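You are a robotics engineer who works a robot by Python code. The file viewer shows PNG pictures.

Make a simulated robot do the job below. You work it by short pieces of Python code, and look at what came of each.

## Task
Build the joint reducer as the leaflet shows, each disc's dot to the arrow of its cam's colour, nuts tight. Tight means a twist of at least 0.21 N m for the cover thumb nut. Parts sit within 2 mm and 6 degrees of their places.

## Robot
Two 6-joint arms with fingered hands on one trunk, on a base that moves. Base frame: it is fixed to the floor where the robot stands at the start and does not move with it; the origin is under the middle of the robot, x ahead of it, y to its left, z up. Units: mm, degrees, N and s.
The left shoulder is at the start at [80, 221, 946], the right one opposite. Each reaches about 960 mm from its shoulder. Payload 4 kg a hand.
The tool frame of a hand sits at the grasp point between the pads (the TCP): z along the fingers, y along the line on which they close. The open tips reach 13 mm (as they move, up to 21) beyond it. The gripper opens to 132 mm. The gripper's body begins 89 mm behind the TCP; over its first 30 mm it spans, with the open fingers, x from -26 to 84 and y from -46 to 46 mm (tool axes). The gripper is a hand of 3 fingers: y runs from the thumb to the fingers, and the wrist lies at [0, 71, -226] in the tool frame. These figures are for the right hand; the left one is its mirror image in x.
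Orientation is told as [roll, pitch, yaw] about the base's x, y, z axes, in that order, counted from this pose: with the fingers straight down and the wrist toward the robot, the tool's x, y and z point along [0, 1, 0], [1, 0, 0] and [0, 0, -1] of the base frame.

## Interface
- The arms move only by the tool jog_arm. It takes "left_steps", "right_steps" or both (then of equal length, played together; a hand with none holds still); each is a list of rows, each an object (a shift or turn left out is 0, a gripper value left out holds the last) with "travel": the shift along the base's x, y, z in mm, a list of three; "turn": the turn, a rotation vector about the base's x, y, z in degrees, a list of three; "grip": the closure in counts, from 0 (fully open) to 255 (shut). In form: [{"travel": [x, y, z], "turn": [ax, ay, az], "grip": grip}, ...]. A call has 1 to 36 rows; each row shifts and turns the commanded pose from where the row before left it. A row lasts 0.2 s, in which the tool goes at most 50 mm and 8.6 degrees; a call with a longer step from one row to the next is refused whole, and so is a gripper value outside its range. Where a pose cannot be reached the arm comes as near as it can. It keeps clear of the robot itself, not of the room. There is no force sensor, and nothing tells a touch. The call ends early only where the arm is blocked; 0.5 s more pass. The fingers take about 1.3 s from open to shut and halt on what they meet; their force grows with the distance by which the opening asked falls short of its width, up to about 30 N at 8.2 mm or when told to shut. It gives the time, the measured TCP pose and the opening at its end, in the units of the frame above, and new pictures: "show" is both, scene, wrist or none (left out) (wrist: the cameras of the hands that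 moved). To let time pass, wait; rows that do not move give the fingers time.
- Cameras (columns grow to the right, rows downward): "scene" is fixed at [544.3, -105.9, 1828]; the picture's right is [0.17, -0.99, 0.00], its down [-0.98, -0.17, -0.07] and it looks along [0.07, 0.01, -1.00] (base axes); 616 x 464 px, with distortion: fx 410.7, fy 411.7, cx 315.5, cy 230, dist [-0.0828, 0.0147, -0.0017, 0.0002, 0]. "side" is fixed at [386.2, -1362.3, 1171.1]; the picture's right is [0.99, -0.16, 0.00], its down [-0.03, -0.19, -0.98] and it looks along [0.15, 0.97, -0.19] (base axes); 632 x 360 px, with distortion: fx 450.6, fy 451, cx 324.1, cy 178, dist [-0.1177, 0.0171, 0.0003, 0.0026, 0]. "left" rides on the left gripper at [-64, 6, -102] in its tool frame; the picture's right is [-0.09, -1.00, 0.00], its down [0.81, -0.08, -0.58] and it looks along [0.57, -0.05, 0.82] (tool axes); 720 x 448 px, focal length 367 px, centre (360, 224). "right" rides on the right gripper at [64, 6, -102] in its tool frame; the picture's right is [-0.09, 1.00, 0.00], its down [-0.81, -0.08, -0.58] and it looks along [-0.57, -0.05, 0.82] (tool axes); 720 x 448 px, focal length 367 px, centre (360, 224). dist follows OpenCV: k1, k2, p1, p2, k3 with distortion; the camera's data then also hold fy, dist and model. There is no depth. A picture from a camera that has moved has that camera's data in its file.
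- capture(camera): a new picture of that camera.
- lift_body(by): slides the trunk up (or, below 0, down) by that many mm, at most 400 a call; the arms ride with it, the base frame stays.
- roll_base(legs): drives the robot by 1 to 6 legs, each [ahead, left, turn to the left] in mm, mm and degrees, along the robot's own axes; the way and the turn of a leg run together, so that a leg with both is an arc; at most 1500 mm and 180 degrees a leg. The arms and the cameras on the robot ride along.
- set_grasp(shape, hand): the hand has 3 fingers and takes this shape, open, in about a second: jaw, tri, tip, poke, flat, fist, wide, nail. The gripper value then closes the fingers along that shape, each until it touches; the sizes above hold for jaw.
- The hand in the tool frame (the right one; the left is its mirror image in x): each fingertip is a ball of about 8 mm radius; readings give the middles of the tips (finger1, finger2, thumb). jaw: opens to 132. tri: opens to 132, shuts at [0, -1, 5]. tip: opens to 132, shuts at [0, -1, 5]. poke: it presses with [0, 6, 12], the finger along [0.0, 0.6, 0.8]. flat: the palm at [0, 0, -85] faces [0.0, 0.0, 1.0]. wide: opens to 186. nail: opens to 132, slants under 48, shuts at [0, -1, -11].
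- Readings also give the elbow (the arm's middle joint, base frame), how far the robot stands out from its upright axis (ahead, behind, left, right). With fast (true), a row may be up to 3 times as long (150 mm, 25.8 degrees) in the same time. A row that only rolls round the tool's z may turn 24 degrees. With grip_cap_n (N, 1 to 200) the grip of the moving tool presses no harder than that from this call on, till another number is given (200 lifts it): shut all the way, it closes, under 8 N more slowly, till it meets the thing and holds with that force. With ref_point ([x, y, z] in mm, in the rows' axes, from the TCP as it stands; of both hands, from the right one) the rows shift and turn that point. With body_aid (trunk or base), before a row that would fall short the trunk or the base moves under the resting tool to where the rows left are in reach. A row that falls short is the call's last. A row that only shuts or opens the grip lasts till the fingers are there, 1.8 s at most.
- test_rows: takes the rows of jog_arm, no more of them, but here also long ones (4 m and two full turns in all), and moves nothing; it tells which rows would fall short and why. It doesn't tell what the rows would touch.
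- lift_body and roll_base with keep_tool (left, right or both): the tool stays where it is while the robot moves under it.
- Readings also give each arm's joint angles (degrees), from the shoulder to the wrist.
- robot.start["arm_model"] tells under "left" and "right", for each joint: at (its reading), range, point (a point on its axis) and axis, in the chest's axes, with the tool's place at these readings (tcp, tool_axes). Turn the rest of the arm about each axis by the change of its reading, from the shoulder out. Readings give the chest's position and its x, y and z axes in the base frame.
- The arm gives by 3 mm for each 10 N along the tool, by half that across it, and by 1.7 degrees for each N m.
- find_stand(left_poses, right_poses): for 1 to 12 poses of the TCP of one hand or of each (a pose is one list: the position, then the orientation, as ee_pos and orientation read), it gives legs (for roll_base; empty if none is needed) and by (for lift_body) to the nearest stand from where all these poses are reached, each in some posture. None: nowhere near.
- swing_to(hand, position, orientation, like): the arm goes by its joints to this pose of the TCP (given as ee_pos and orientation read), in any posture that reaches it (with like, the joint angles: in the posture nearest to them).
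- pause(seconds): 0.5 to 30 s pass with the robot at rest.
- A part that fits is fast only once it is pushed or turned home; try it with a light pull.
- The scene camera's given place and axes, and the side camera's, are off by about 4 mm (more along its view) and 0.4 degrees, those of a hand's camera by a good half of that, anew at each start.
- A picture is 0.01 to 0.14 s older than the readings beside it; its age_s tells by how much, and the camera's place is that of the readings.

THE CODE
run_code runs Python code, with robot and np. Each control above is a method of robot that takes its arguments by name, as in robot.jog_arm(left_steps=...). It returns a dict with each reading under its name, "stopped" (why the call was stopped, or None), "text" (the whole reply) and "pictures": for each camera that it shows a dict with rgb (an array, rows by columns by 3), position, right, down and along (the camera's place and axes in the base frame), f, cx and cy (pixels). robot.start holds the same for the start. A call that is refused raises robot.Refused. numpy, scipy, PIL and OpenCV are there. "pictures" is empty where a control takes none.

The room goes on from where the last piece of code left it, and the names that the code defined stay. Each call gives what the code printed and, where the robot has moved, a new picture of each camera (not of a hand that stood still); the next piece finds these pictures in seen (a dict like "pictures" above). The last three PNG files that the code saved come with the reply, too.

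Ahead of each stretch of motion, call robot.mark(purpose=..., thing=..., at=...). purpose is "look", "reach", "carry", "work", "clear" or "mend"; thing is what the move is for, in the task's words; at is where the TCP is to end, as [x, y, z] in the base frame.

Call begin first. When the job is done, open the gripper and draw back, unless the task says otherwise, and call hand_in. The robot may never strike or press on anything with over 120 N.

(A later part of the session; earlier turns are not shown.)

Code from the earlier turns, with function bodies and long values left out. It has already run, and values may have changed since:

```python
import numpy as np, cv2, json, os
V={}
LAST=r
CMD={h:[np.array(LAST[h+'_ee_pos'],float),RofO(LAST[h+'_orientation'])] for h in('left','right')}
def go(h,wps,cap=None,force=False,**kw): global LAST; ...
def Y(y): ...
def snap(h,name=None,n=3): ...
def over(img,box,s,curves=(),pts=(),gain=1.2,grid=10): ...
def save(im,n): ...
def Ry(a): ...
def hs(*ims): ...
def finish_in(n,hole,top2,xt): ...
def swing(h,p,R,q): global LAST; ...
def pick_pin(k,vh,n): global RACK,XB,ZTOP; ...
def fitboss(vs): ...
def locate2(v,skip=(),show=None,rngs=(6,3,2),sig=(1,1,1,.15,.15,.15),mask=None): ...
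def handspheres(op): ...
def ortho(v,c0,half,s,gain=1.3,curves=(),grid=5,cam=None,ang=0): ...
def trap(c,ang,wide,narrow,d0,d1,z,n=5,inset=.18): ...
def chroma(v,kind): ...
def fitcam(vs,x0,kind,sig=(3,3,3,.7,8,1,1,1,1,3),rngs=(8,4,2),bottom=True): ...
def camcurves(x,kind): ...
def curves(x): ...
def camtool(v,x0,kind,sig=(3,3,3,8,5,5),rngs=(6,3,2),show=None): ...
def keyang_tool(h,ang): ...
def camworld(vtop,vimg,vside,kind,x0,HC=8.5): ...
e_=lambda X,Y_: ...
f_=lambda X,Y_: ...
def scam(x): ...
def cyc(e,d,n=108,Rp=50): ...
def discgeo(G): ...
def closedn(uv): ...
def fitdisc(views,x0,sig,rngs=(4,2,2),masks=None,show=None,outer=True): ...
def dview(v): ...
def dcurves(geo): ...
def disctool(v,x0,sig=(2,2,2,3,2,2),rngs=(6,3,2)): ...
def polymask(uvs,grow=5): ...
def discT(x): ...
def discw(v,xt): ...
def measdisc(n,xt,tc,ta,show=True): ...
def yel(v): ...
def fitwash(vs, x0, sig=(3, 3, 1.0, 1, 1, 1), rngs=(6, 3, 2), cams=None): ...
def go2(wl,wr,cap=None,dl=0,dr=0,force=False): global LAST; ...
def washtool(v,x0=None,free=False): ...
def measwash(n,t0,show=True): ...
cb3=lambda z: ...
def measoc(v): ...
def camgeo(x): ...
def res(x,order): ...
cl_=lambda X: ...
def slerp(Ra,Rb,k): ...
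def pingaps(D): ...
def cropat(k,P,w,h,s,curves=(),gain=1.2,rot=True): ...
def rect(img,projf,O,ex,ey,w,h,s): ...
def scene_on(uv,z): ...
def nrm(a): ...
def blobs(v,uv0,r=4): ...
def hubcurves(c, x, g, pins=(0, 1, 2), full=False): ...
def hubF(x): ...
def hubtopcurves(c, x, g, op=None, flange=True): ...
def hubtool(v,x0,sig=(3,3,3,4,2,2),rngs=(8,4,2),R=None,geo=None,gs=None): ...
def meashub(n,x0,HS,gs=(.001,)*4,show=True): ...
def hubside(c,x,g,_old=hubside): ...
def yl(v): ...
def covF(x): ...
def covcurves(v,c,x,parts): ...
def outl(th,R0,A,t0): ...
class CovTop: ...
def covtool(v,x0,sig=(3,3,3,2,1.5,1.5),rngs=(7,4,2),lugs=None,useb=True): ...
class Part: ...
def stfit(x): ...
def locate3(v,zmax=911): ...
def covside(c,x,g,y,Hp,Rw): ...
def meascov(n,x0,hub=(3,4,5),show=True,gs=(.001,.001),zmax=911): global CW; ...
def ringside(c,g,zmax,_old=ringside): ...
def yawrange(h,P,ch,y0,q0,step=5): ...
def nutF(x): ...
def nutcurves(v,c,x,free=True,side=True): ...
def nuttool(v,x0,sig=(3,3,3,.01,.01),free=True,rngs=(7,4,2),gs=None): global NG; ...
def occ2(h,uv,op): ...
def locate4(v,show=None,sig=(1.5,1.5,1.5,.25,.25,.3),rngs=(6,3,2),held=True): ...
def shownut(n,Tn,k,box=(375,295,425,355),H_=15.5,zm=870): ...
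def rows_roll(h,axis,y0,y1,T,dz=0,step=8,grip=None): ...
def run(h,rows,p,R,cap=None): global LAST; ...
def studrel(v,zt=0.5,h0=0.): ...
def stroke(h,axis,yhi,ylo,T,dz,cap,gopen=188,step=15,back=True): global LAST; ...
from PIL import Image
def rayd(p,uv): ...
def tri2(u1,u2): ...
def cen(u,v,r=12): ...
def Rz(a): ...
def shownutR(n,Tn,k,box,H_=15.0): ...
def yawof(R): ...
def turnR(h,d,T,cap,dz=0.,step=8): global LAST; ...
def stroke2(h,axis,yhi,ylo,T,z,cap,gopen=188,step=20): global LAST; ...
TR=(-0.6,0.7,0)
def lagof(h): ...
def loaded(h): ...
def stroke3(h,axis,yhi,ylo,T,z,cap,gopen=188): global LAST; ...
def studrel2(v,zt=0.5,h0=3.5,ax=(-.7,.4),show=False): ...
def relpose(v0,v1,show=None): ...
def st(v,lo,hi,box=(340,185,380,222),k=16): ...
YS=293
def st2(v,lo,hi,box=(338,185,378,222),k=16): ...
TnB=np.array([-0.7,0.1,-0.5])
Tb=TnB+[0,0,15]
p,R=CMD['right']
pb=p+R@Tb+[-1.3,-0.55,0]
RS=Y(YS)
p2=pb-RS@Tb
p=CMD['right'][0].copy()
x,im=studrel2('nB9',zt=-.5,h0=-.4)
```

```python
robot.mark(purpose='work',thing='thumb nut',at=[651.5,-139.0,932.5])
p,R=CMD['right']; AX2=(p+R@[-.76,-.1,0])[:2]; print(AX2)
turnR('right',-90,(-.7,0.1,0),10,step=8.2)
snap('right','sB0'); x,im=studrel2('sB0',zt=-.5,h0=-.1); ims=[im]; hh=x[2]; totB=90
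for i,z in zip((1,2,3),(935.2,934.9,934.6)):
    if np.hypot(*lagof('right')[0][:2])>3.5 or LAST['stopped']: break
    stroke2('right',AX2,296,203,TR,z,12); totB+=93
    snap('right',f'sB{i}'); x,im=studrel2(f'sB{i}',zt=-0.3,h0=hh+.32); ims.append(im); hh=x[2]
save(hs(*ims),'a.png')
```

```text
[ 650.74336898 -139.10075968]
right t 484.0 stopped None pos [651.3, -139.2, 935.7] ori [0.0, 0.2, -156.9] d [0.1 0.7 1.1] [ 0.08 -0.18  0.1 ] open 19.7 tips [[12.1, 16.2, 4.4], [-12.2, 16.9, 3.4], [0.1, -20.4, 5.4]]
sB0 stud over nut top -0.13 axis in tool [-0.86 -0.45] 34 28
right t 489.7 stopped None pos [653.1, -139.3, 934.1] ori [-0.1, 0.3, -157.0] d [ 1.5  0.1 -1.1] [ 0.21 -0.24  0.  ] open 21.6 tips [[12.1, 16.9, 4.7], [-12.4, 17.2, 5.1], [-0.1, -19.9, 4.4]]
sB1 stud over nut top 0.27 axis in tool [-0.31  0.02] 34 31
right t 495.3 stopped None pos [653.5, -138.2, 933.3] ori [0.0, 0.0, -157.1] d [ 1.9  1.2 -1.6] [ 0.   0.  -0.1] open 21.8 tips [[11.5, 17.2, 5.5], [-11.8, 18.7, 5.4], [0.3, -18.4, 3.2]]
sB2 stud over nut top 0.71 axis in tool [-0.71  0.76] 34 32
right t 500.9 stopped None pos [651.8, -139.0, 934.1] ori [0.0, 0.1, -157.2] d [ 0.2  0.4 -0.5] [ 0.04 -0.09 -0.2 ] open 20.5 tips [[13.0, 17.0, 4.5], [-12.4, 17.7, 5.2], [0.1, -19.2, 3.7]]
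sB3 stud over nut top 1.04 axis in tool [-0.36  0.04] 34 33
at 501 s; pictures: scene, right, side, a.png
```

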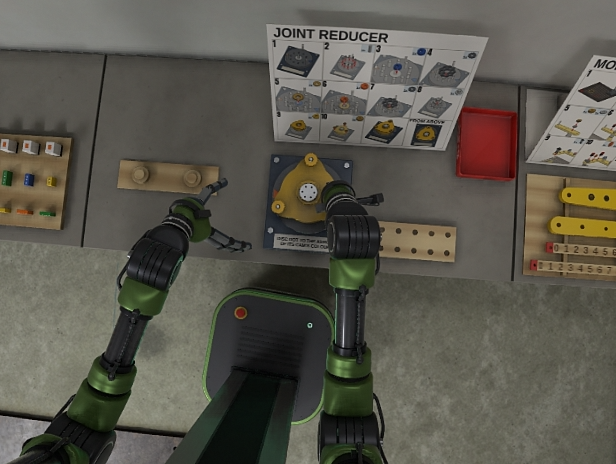

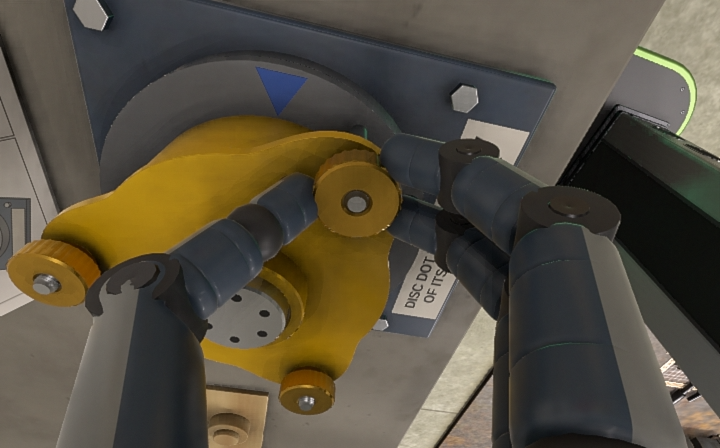

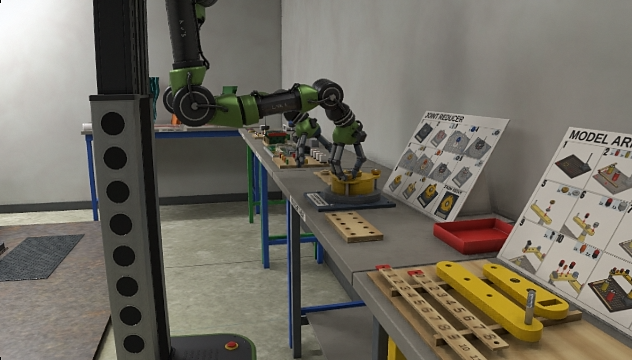

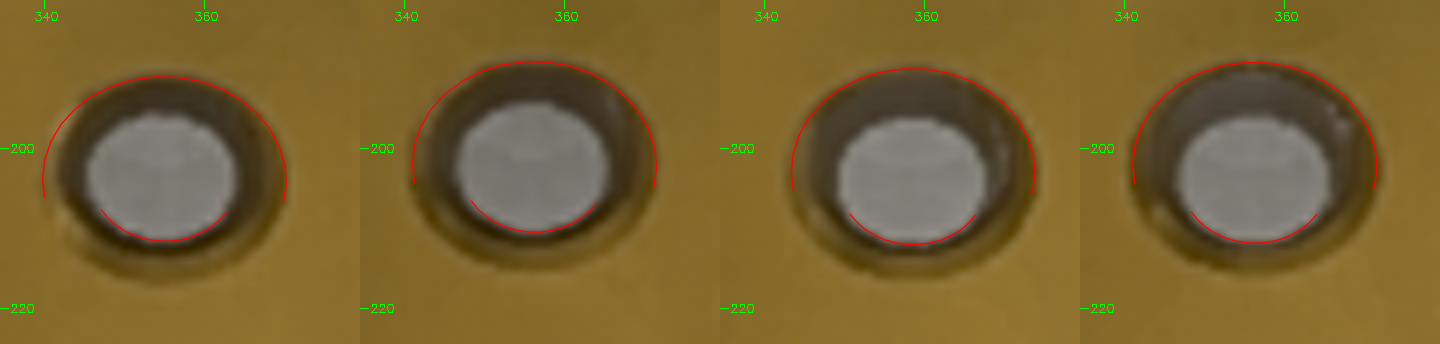

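```python
ims=[]
for i,z in zip(range(4,10),(934.3,934.0,933.7,933.4,933.1,932.8)):
    if loaded('right') or hh>2.75: break
    stroke2('right',AX2,296,203,TR,z,12); totB+=93
    snap('right',f'sB{i}'); x,im=studrel2(f'sB{i}',zt=0.,h0=hh+.32); ims.append(im); hh=x[2]
print(totB); save(hs(*ims[-4:]),'a.png')
```

```text
right t 506.5 stopped None pos [651.8, -138.7, 934.1] ori [0.0, 0.1, -157.1] d [ 0.2  0.7 -0.2] [ 0.04 -0.09 -0.1 ] open 21.5 tips [[13.0, 17.0, 4.5], [-12.4, 17.7, 5.2], [0.1, -19.2, 3.7]]
sB4 stud over nut top 1.45 axis in tool [-0.21  0.17] 34 33
right t 511.6 stopped None pos [652.0, -139.3, 934.0] ori [-0.1, 0.1, -157.0] d [0.4 0.1 0. ] [ 0.13 -0.05  0.  ] open 21.3 tips [[13.0, 17.0, 4.5], [-12.4, 17.7, 5.2], [0.1, -19.2, 3.7]]
sB5 stud over nut top 1.73 axis in tool [-0.55  0.05] 34 34
right t 516.8 stopped None pos [653.4, -136.5, 934.3] ori [0.0, 0.2, -156.9] d [1.8 2.9 0.6] [ 0.08 -0.18  0.1 ] open 21.1 tips [[13.0, 17.0, 4.5], [-11.8, 18.6, 4.8], [0.1, -19.2, 3.7]]
sB6 stud over nut top 2.12 axis in tool [-0.79  0.67] 34 31
648
at 517 s; pictures: scene, side, a.png
```

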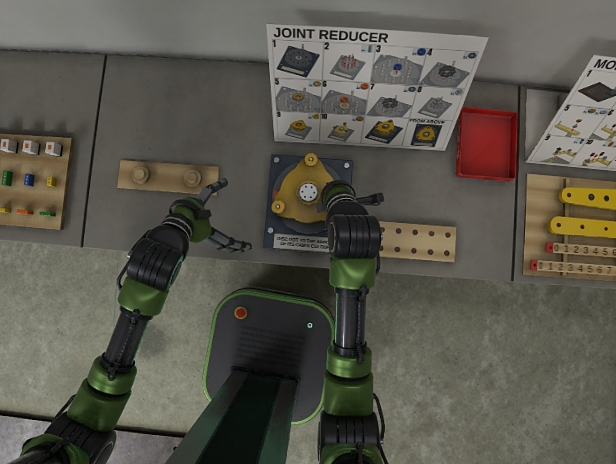

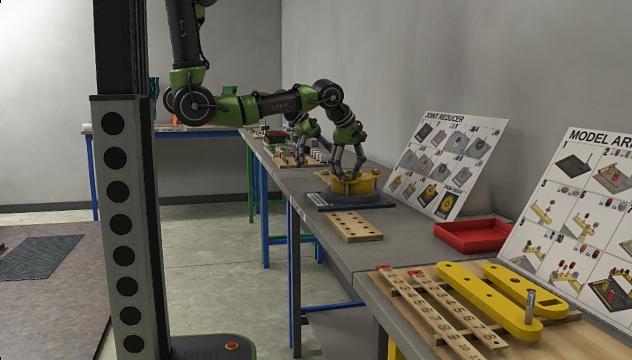

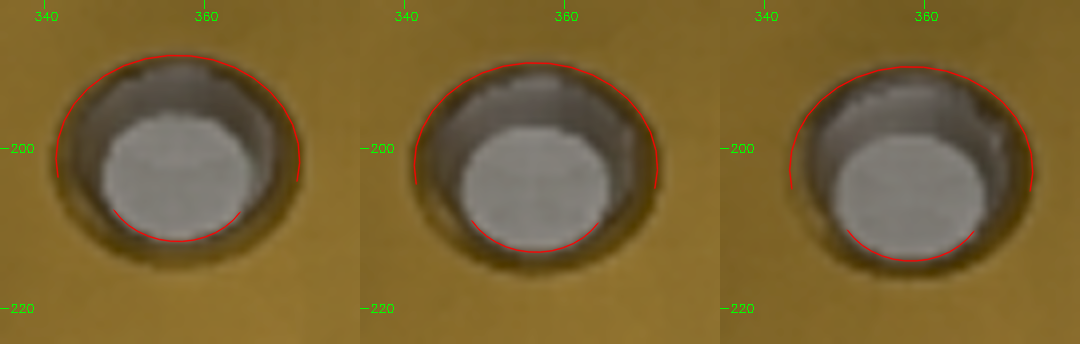

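```python
def loaded2(x,v):
    d,dr=lagof('right'); ax=(V[v]['cmd'][1].T@[x[0],x[1],0])[:2]
    return np.hypot(*d[:2])>4.2 or dr[2]>.45 or ax[0]<-2.2 or bool(LAST['stopped'])
ims=[]
for i,z in zip(range(7,10),(933.2,932.9,932.6)):
    stroke2('right',AX2,296,203,TR,z,14); totB+=93
    snap('right',f'sB{i}'); x,im=studrel2(f'sB{i}',zt=0.3,h0=hh+.33); ims.append(im); hh=x[2]
    if loaded2(x,f'sB{i}') or hh>2.95: break
print(totB); save(hs(*ims[-4:]),'a.png')
```

```text
right t 522.0 stopped None pos [653.2, -136.2, 934.0] ori [-0.1, 0.1, -157.0] d [1.6 3.2 0.8] [ 0.13 -0.05  0.  ] open 20.9 tips [[11.7, 18.1, 4.0], [-12.2, 17.2, 4.5], [0.1, -19.2, 3.7]]
sB7 stud over nut top 2.5 axis in tool [-0.51  0.55] 34 34
right t 527.6 stopped None pos [653.2, -136.4, 933.9] ori [-0.3, 0.3, -157.2] d [1.6 3.  1. ] [ 0.39 -0.16 -0.2 ] open 20.3 tips [[12.7, 17.8, 5.3], [-12.2, 17.2, 4.5], [0.1, -19.2, 3.7]]
sB8 stud over nut top 2.68 axis in tool [-0.54  0.47] 34 33
right t 533.2 stopped None pos [652.4, -138.7, 932.9] ori [0.0, 0.3, -157.1] d [0.8 0.7 0.3] [ 0.12 -0.28 -0.1 ] open 20.5 tips [[12.7, 17.8, 5.3], [-12.2, 17.2, 4.5], [0.1, -19.2, 3.7]]
sB9 stud over nut top 2.91 axis in tool [-0.38  0.44] 34 32
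927
at 533 s; pictures: scene, side, a.png
```

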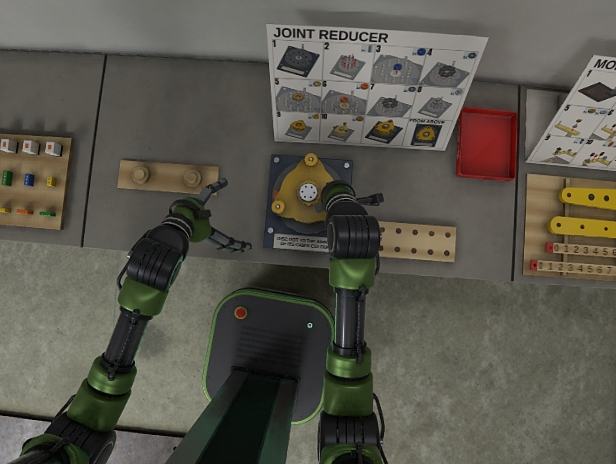

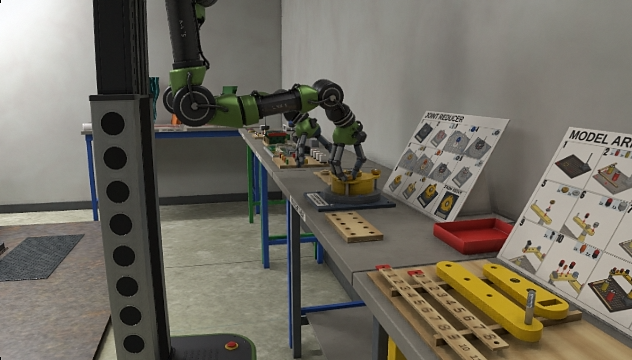

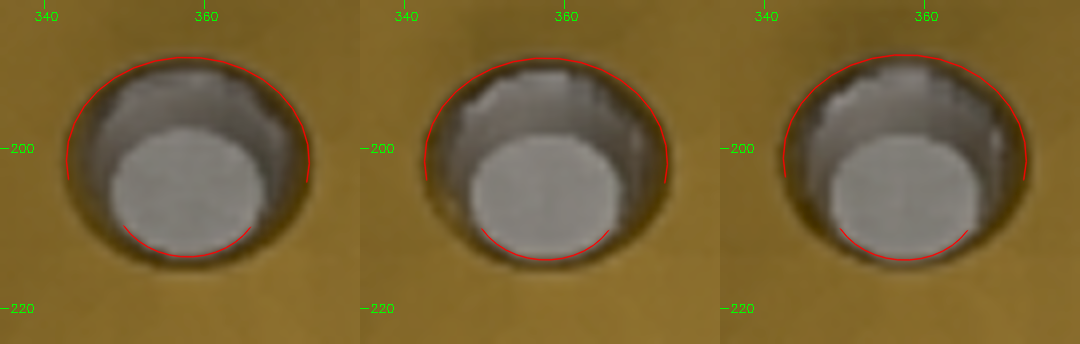

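```python
ims=[]; done=False; k=0
for steps,z in (((46,24,23),932.3),((19,19,19,18,18),932.1)):
    for j,s_ in enumerate(steps):
        if j==0: stroke3('right',AX2,296,296-s_,TR,z,20)
        else: turnR('right',-s_,TR,20,step=7)
        totB+=s_; v=f'tB{k}'; k+=1; snap('right',v); x,im=studrel2(v,zt=0.3,h0=min(2.9+(totB-927)/288,3.8)); ims.append(im)
        if loaded2(x,v): done=True; break
    if done: break
print(totB,done); save(hs(*ims[-4:]),'a.png')
```

```text
right t 538.7 stopped None pos [651.7, -136.6, 932.2] ori [-0.1, 0.1, -109.9] d [ 0.2  2.  -0.1] [0.13 0.06 0.1 ] open 22.5 tips [[12.7, 17.8, 5.3], [-11.5, 17.0, 3.5], [0.4, -18.3, 3.4]]
tB0 stud over nut top 3.2 axis in tool [-0.82  0.72] 34 33
right t 540.3 stopped None pos [652.2, -137.1, 932.3] ori [0.0, 0.0, -134.1] d [0.5 1.9 0. ] [ 0.   0.  -0.1] open 21.5 tips [[12.7, 17.8, 5.3], [-11.5, 17.0, 3.5], [0.4, -18.3, 3.4]]
tB1 stud over nut top 3.25 axis in tool [-0.7  0.6] 34 32
right t 541.8 stopped None pos [653.0, -136.1, 931.4] ori [0.1, 0.0, -157.0] d [ 1.4  3.3 -0.9] [-0.09 -0.04 -0.  ] open 21.5 tips [[12.7, 17.8, 5.3], [-11.5, 17.0, 3.5], [0.4, -18.3, 3.4]]
tB2 stud over nut top 3.29 axis in tool [-0.81  0.64] 34 32
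right t 546.8 stopped None pos [650.7, -137.3, 931.3] ori [0.2, -0.2, -83.0] d [-0.6  1.  -0.8] [-0.17 -0.22  0.  ] open 21.3 tips [[12.7, 17.8, 5.3], [-11.3, 17.1, 4.8], [0.0, -19.7, 3.4]]
tB3 stud over nut top 3.29 axis in tool [-0.96  0.3 ] 34 34
right t 548.1 stopped None pos [650.9, -137.4, 931.2] ori [0.2, 0.1, -101.7] d [-0.6  1.1 -0.9] [ 0.06 -0.22  0.3 ] open 21.3 tips [[12.7, 17.8, 5.3], [-11.3, 17.1, 4.8], [0.0, -19.7, 3.4]]
tB4 stud over nut top 3.32 axis in tool [-0.87  0.23] 34 34
right t 549.6 stopped None pos [652.4, -137.2, 931.6] ori [0.2, 0.1, -120.9] d [ 0.8  1.6 -0.5] [-0.02 -0.22  0.1 ] open 21.3 tips [[12.7, 17.8, 5.3], [-11.3, 17.1, 4.8], [0.0, -19.7, 3.4]]
tB5 stud over nut top 3.47 axis in tool [-0.67  0.37] 34 34
right t 550.7 stopped None pos [651.9, -137.8, 931.4] ori [0.3, 0.0, -138.8] d [ 0.2  1.3 -0.7] [-0.23 -0.2   0.2 ] open 21.3 tips [[11.6, 15.2, 5.0], [-11.3, 17.1, 4.8], [0.0, -19.7, 3.4]]
tB6 stud over nut top 3.54 axis in tool [-0.64  0.07] 34 32
right t 552.7 stopped None pos [651.9, -138.1, 931.4] ori [0.1, 0.0, -156.9] d [ 0.3  1.3 -0.7] [-0.09 -0.04  0.1 ] open 19.6 tips [[12.8, 12.8, 3.2], [-12.9, 13.0, 3.2], [-0.4, -16.0, 1.8]]
tB7 stud over nut top 3.54 axis in tool [-0.59 -0.08] 34 34
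1113 False
at 553 s; pictures: scene, side, a.png
```

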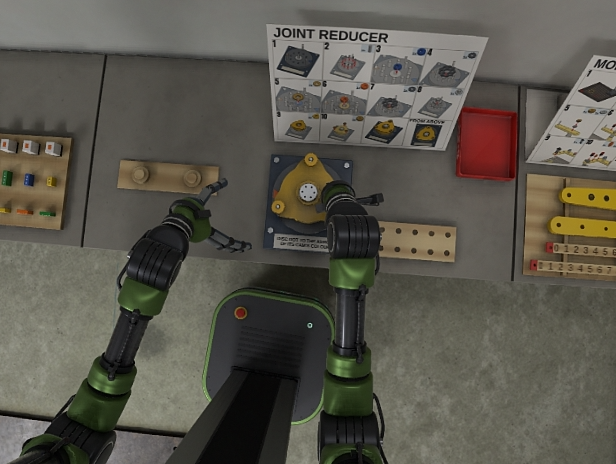

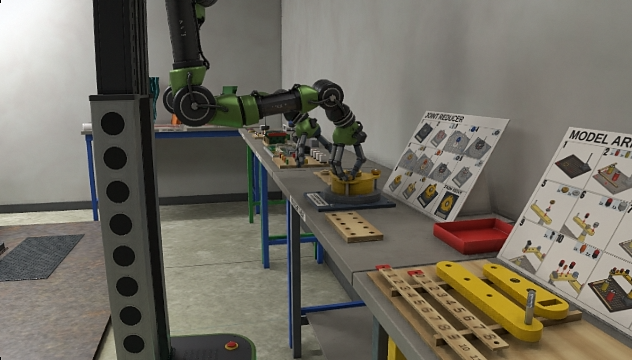

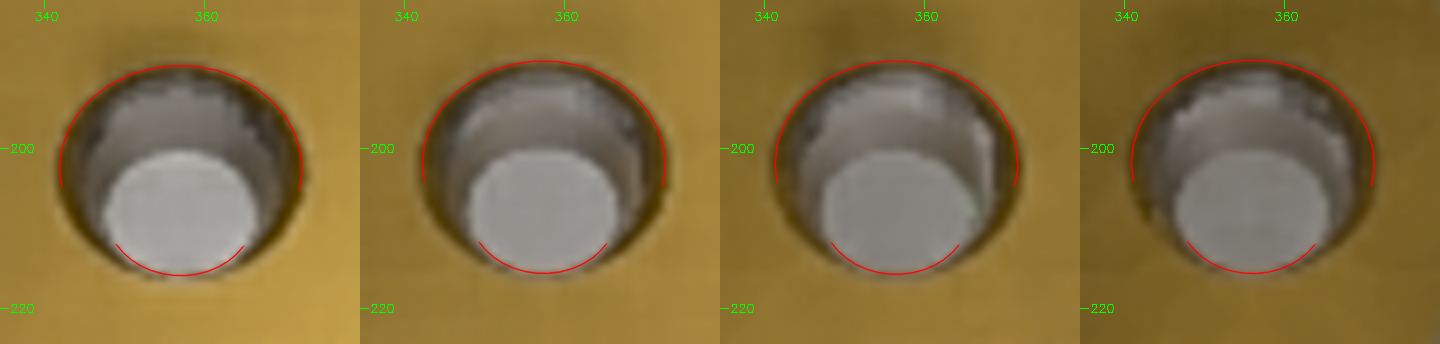

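```python
snap('left','tB7m',n=5); snap('right','tB8')
save(hs(*[over(V[v]['rgb'],(280,120,440,265),4,[],gain=1.5,grid=20) for v in('tB6','tB7','tB8')]),'a.png')
save(over(V['tB7m']['rgb'],(225,250,325,330),10,[],gain=1.5,grid=10),'b.png')
print(LAST['text'])
```

```text
time_s: 552.7
left_ee_pos: [603.1, 83.5, 942.5]
left_orientation: [32.8, -0.1, -152.2]
left_opening: 131.2
left_shape: jaw
left_fingertips: [[-11.4, 74.9, 5.8], [12.2, 73.5, 5.0], [-0.2, -75.1, 3.8]]
left_joint angles: [-13.2, -16.9, 0.0, 112.0, -8.7, -45.7, -123.4]
left_elbow: [145.8, 235.8, 1141.2]
right_ee_pos: [651.9, -138.1, 931.4]
right_orientation: [0.1, 0.0, -156.9]
right_opening: 19.6
right_shape: jaw
right_fingertips: [[12.8, 12.8, 3.2], [-12.9, 13.0, 3.2], [-0.4, -16.0, 1.8]]
right_joint angles: [-8.7, -1.4, 0.0, 101.8, 10.5, -61.7, 163.6]
right_elbow: [243.4, -215.0, 1136.2]
right joints allow a turn about the tool's z of: [0.0, -100.0]
trunk travel left (down, up): [-762.0, 78.0]
robot x, y, heading: [141.8, 3.6, -0.3]
stands out: [577.0, 290.0, 307.0, 302.0]
chest position: [141.2, 0.8, 1509.4]
chest axes: [[1.0, -0.0026, -0.0019], [0.0026, 1.0, -0.0001], [0.0019, 0.0001, 1.0]]
at 553 s; pictures: a.png, b.png
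```

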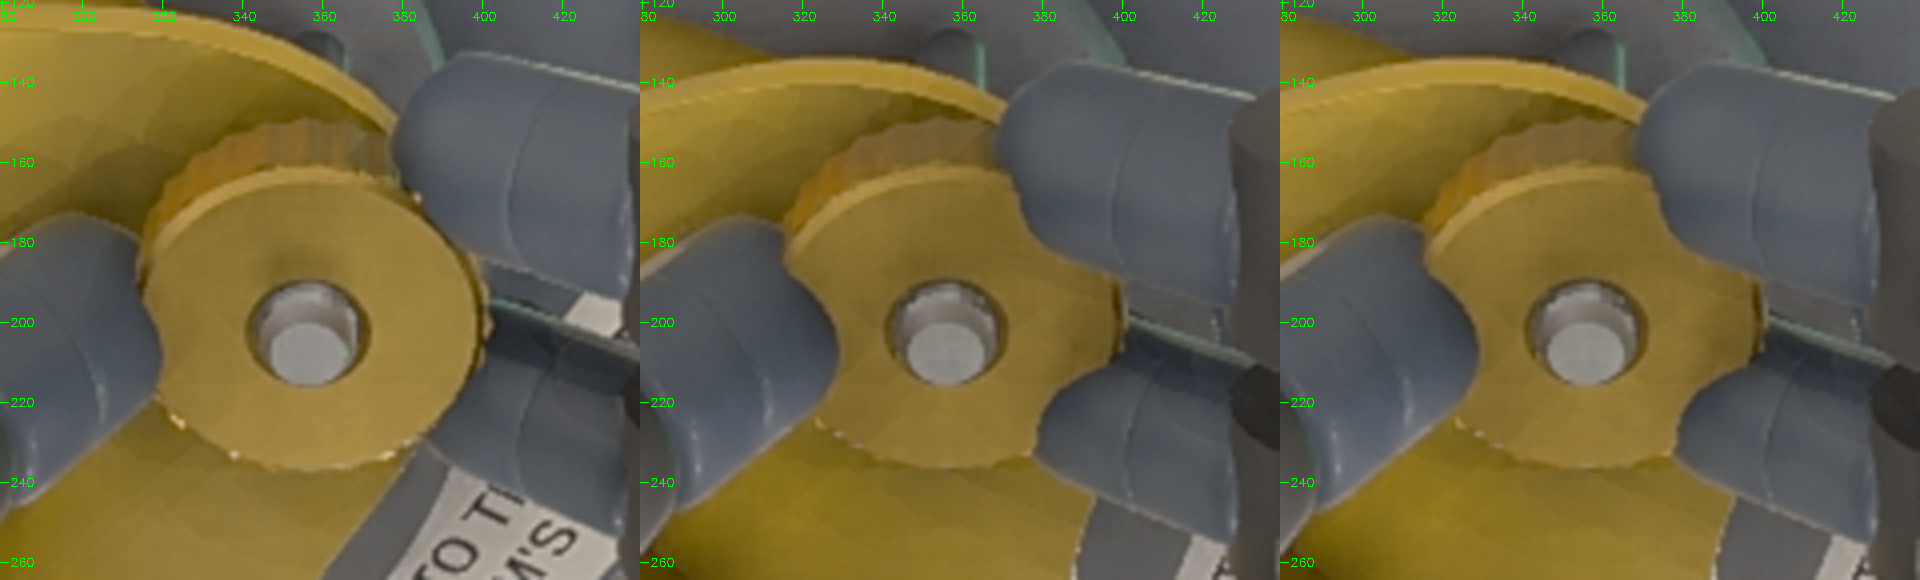

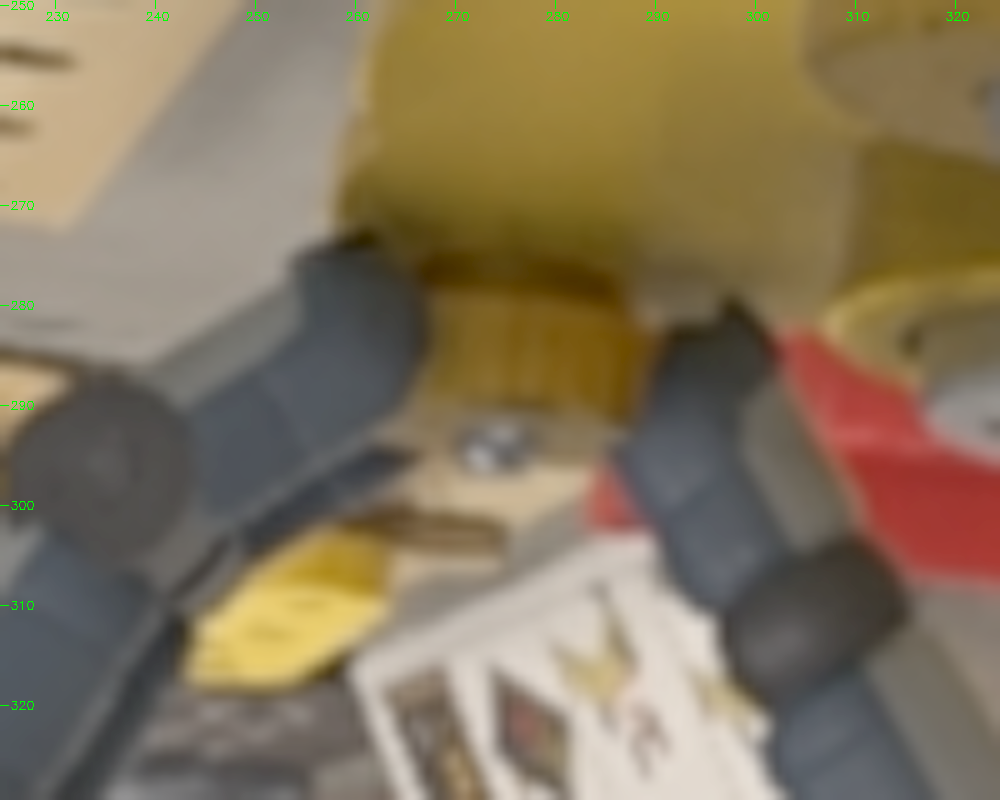

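```python
ims=[]; done=False; k=0
for j,s_ in enumerate((22,16,15,14,13,13)):
    if j==0: stroke3('right',AX2,296,296-s_,TR,932.3,20)
    else: turnR('right',-s_,TR,20,step=7)
    totB+=s_; v=f'uB{k}'; k+=1; snap('right',v); x,im=studrel2(v,zt=0.3,h0=3.7); ims.append(over(V[v]['rgb'],(290,125,430,260),3.4,[],gain=1.5,grid=20))
    if loaded2(x,v): done=True; break
print(totB,done); save(hs(*ims[-4:]),'a.png')
```

```text
right t 557.9 stopped None pos [652.1, -136.9, 932.8] ori [0.0, 0.1, -86.2] d [0.8 1.5 0.5] [ 0.1   0.01 -0.2 ] open 23.1 tips [[12.6, 17.6, 3.6], [-12.4, 18.2, 4.6], [-0.7, -17.3, 2.5]]
uB0 stud over nut top 3.4 axis in tool [-0.07  1.37] 34 34
right t 559.2 stopped None pos [652.5, -137.2, 932.8] ori [0.0, 0.0, -102.1] d [1.  1.3 0.5] [ 0.   0.  -0.1] open 23.0 tips [[12.1, 16.9, 3.8], [-12.4, 18.2, 4.6], [-0.7, -17.3, 2.5]]
uB1 stud over nut top 3.47 axis in tool [-0.05  1.24] 34 34
right t 560.4 stopped None pos [652.6, -137.2, 933.6] ori [-0.4, 0.0, -116.7] d [1.  1.5 1.3] [0.18 0.36 0.3 ] open 23.0 tips [[12.1, 16.9, 3.8], [-12.4, 18.2, 4.6], [-0.7, -17.3, 2.5]]
uB2 stud over nut top 3.49 axis in tool [-0.07  1.29] 34 34
right t 561.4 stopped None pos [652.9, -137.6, 933.6] ori [0.2, 0.1, -130.6] d [1.2 1.4 1.3] [-0.05 -0.22  0.4 ] open 22.9 tips [[12.1, 16.9, 3.8], [-11.7, 18.2, 5.4], [-0.7, -17.3, 2.5]]
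uB3 stud over nut top 3.56 axis in tool [-0.07  1.23] 34 34
right t 562.3 stopped None pos [652.0, -137.1, 934.1] ori [0.1, 0.2, -143.5] d [0.3 2.1 1.8] [ 0.04 -0.22  0.5 ] open 23.0 tips [[12.1, 16.9, 3.8], [-12.3, 17.9, 4.1], [0.9, -18.3, 2.5]]
uB4 stud over nut top 3.54 axis in tool [0.47 0.84] 34 34
1193 True
at 562 s; pictures: scene, right, side, a.png
```

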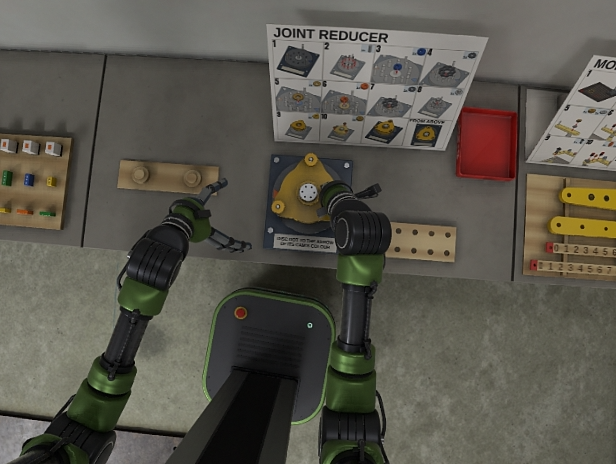

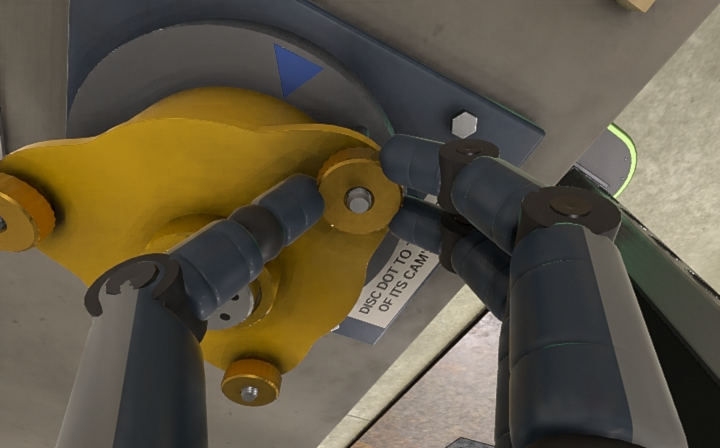

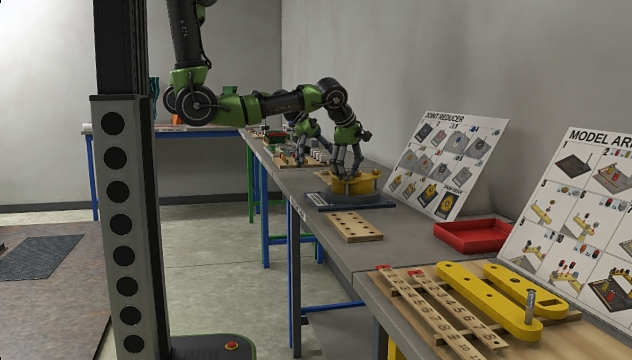

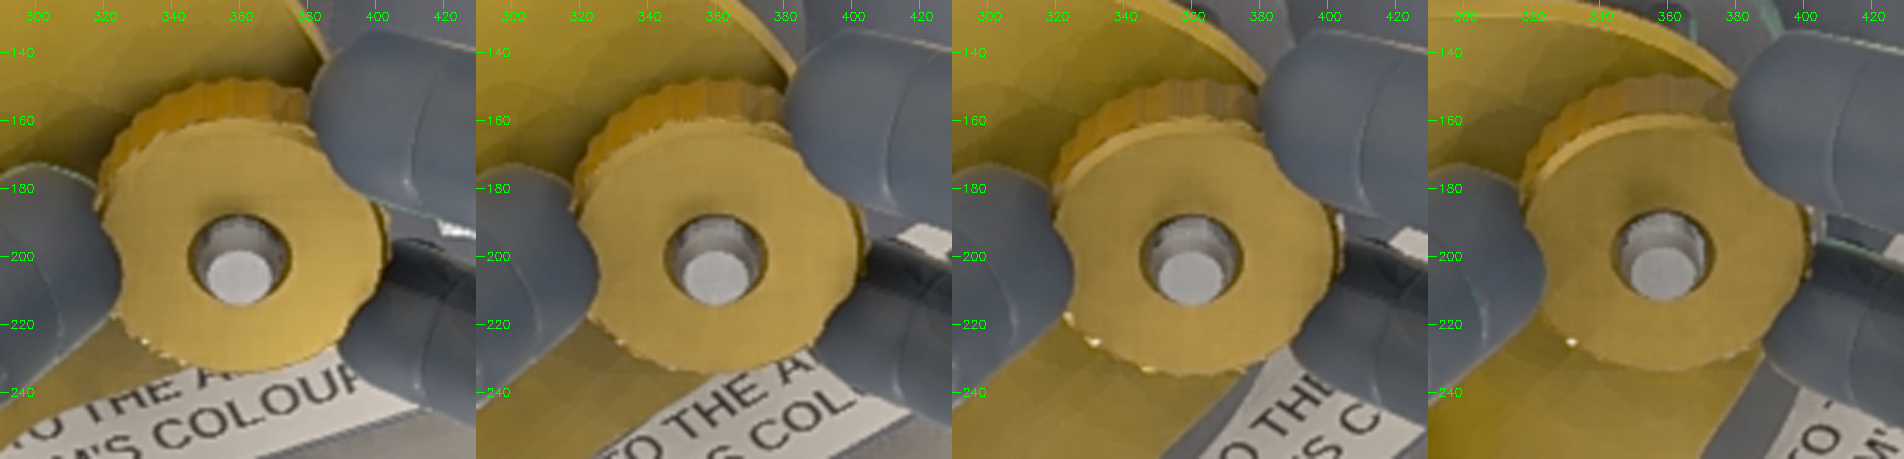

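```python
for a_,b_ in(('tB3','uB0'),('tB4','uB1'),('tB0','uB1'),('tB0','uB2'),('tB5','uB2'),('tB1','uB3'),('tB6','uB3'),('tB6','uB4'),('tB1','uB4'),('tB1','tB6'),('tB2','tB7'),('sB9','tB7')):
    try: relpose(a_,b_)
    except Exception as e: print(a_,b_,e)
ims=[over(V[f'uB{k}']['rgb'],(325,144,385,166),15,[],gain=1.4,grid=10) for k in (1,2,3,4)]
Image.fromarray(np.vstack([np.array(i) for i in ims])).save('a.png')
```

```text
tB3 uB0 d [0.02 1.22 0.97 0.12 0.25 0.21] 80 29
tB4 uB1 d [ 0.29  0.69  1.33  0.11 -0.21 -0.31] 47 35
tB0 uB1 d [ 0.14  0.47  1.17 -0.28 -0.28 -0.3 ] 41 7
tB0 uB2 d [ 0.82  0.04  1.44 -0.64 -1.43  0.  ] 36 5
tB5 uB2 d [0.79 0.29 1.17 0.43 0.6  0.49] 23 7
tB1 uB3 d [-0.04 -0.5   0.43  0.91 -0.8   0.26] 29 3
tB6 uB3 d [0.81 0.38 0.18 0.33 0.18 0.75] 30 1
tB6 uB4 d [0.74 0.37 0.93 0.41 0.17 0.74] 43 9
tB1 uB4 d [ 0.93  0.91 -0.77  0.26 -0.52  1.1 ] 35 3
tB1 tB6 d [-0.3   0.67 -1.06 -0.56 -0.82  0.13] 35 4
tB2 tB7 d [-0.53 -0.31  0.31 -0.14  0.02  0.13] 79 45
sB9 tB7 d [-0.33 -0.38 -0.16 -0.19  0.15  0.11] 76 40
at 562 s; pictures: a.png
```

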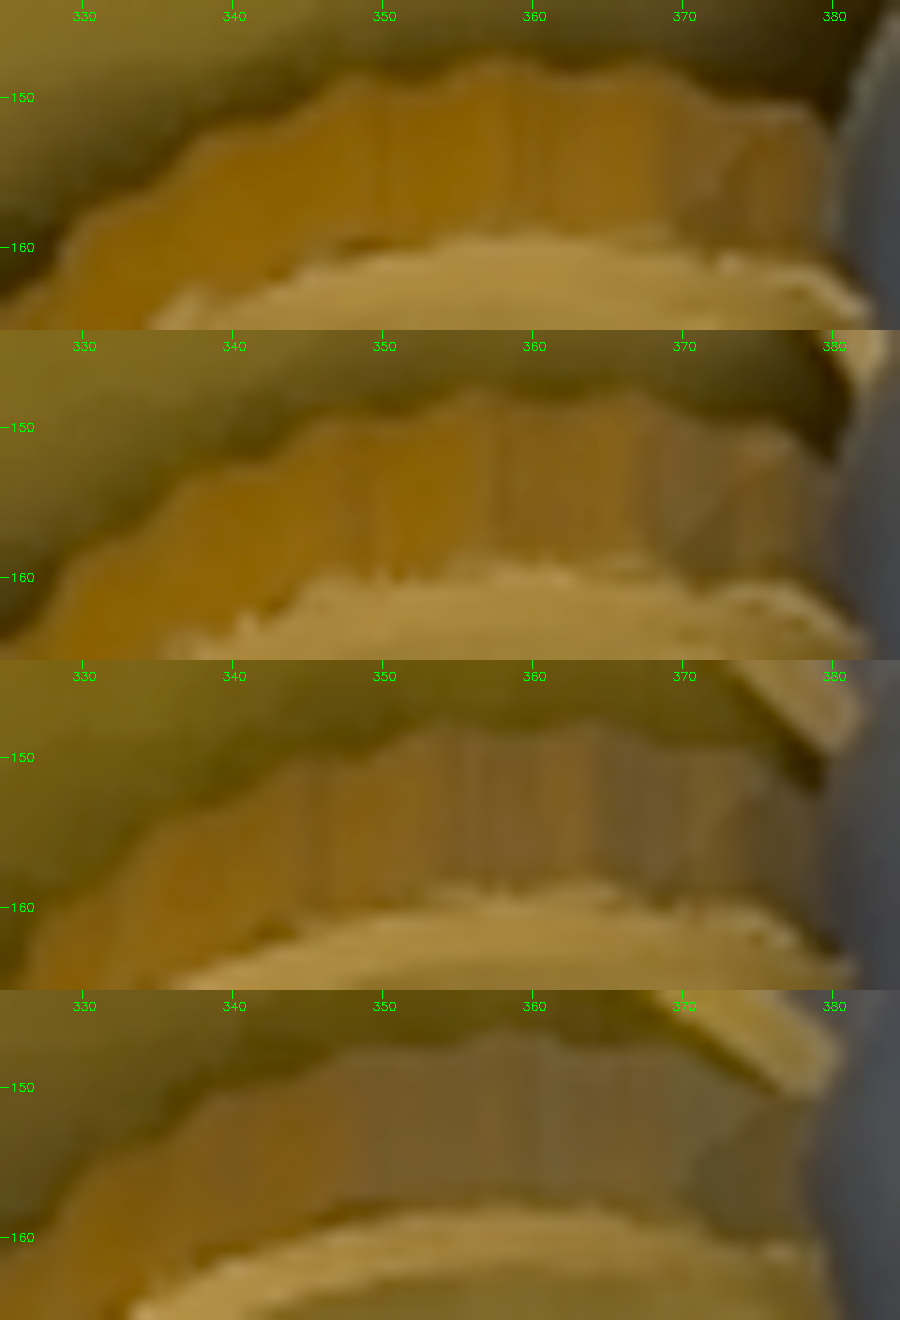

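```python
turnR('right',-13,TR,20,step=7); totB+=13
snap('right','uB5'); x,im=studrel2('uB5',zt=0.3,h0=3.7)
for a_ in('sB4','sB5','sB7','sB8','sB9','tB2'): relpose(a_,'uB5')
ims=[over(V[f'uB{k}']['rgb'],(325,142,385,166),15,[],gain=1.4,grid=10) for k in (3,4,5)]
Image.fromarray(np.vstack([np.array(i) for i in ims])).save('a.png')
```

```text
right t 563.2 stopped None pos [652.5, -140.3, 932.4] ori [0.0, 0.3, -156.7] d [ 0.9 -0.9  0.1] [ 0.12 -0.28  0.3 ] open 22.8 tips [[12.4, 13.7, 4.0], [-12.3, 18.3, 5.1], [0.9, -18.3, 2.5]]
uB5 stud over nut top 3.54 axis in tool [-1.94  0.33] 34 33
sB4 uB5 d [ 1.03 -2.49  1.67 -0.01 -0.37  0.36] 89 29
sB5 uB5 d [ 0.94 -1.98  1.44 -0.04 -0.31  0.16] 90 30
sB7 uB5 d [ 0.65 -2.51  1.39  0.01 -0.24  0.3 ] 84 44
sB8 uB5 d [ 0.58 -2.29  1.18 -0.28 -0.15  0.47] 85 43
sB9 uB5 d [ 0.73 -2.48  1.15  0.11 -0.18  0.48] 76 31
tB2 uB5 d [ 0.55 -2.38  1.66  0.13 -0.29  0.46] 79 43
at 563 s; pictures: scene, right, side, a.png
```

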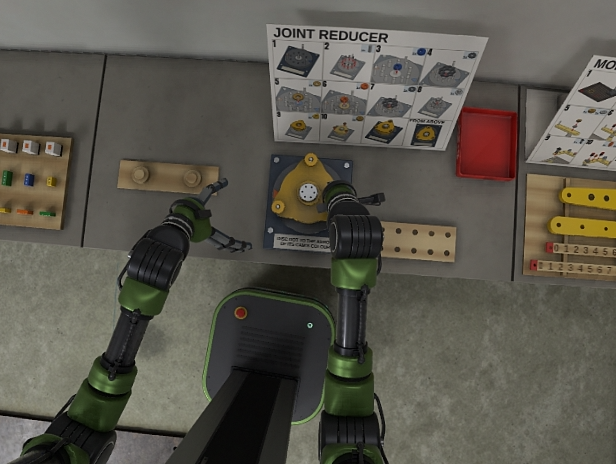

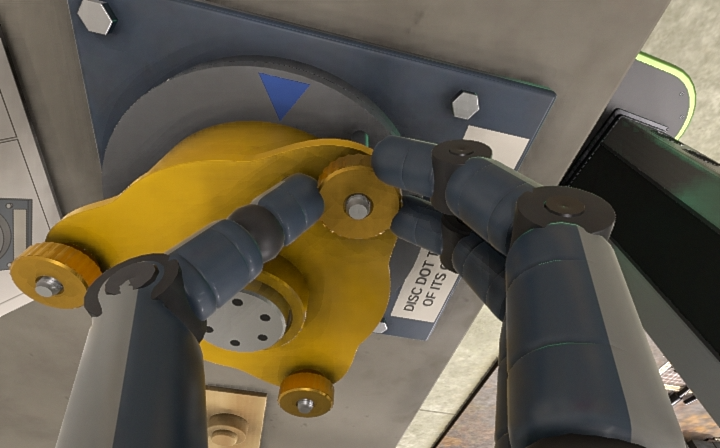

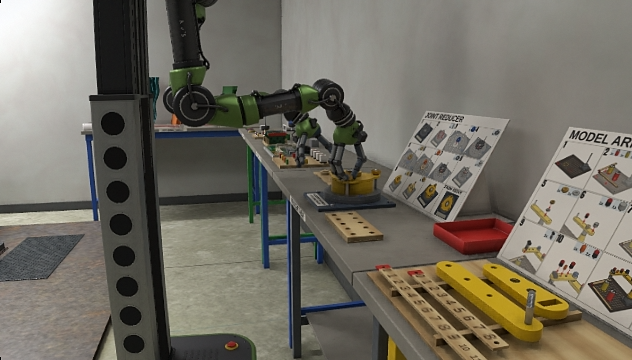

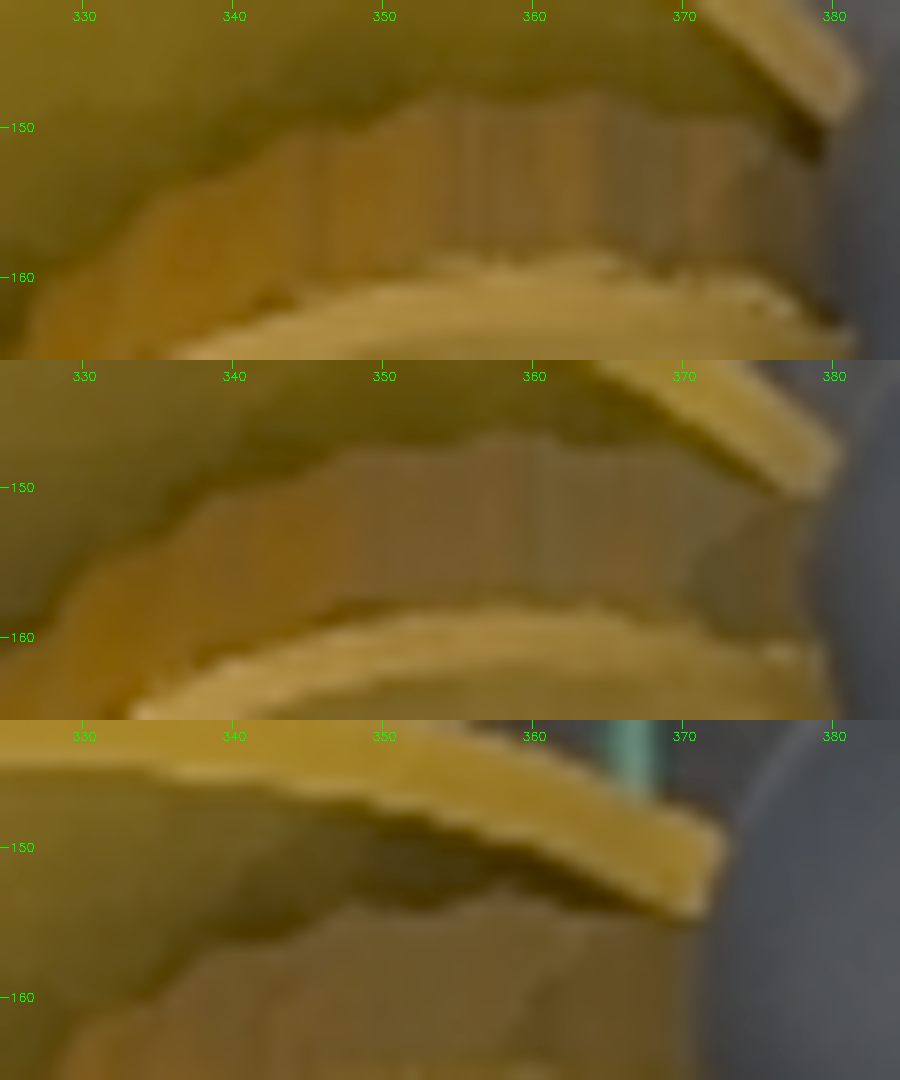

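```python
stroke3('right',AX2,292,277,TR,931.6,28)
snap('right','vB0'); x,im=studrel2('vB0',zt=0.,h0=3.7)
for a_ in('tB3','uB0'): relpose(a_,'vB0',show='b.png' if a_=='tB3' else None)
save(hs(*[over(V[v]['rgb'],(290,125,430,260),4.5,[],gain=1.4,grid=20) for v in('tB3','uB0','vB0')]),'a.png')
```

```text
right t 568.1 stopped None pos [651.4, -138.0, 932.0] ori [0.2, -0.1, -82.4] d [0.1 0.3 0.4] [-0.07 -0.21  0.6 ] open 22.2 tips [[11.7, 16.1, 4.0], [-12.3, 18.3, 5.1], [-0.3, -18.0, 3.5]]
vB0 stud over nut top 3.68 axis in tool [-0.51  0.95] 34 34
tB3 vB0 d [ 0.03  0.58  0.82  0.06 -0.32  0.6 ] 82 51
uB0 vB0 d [ 0.11 -0.46 -0.35 -0.16 -0.19  0.62] 69 22
at 568 s; pictures: scene, right, side, b.png, a.png
```

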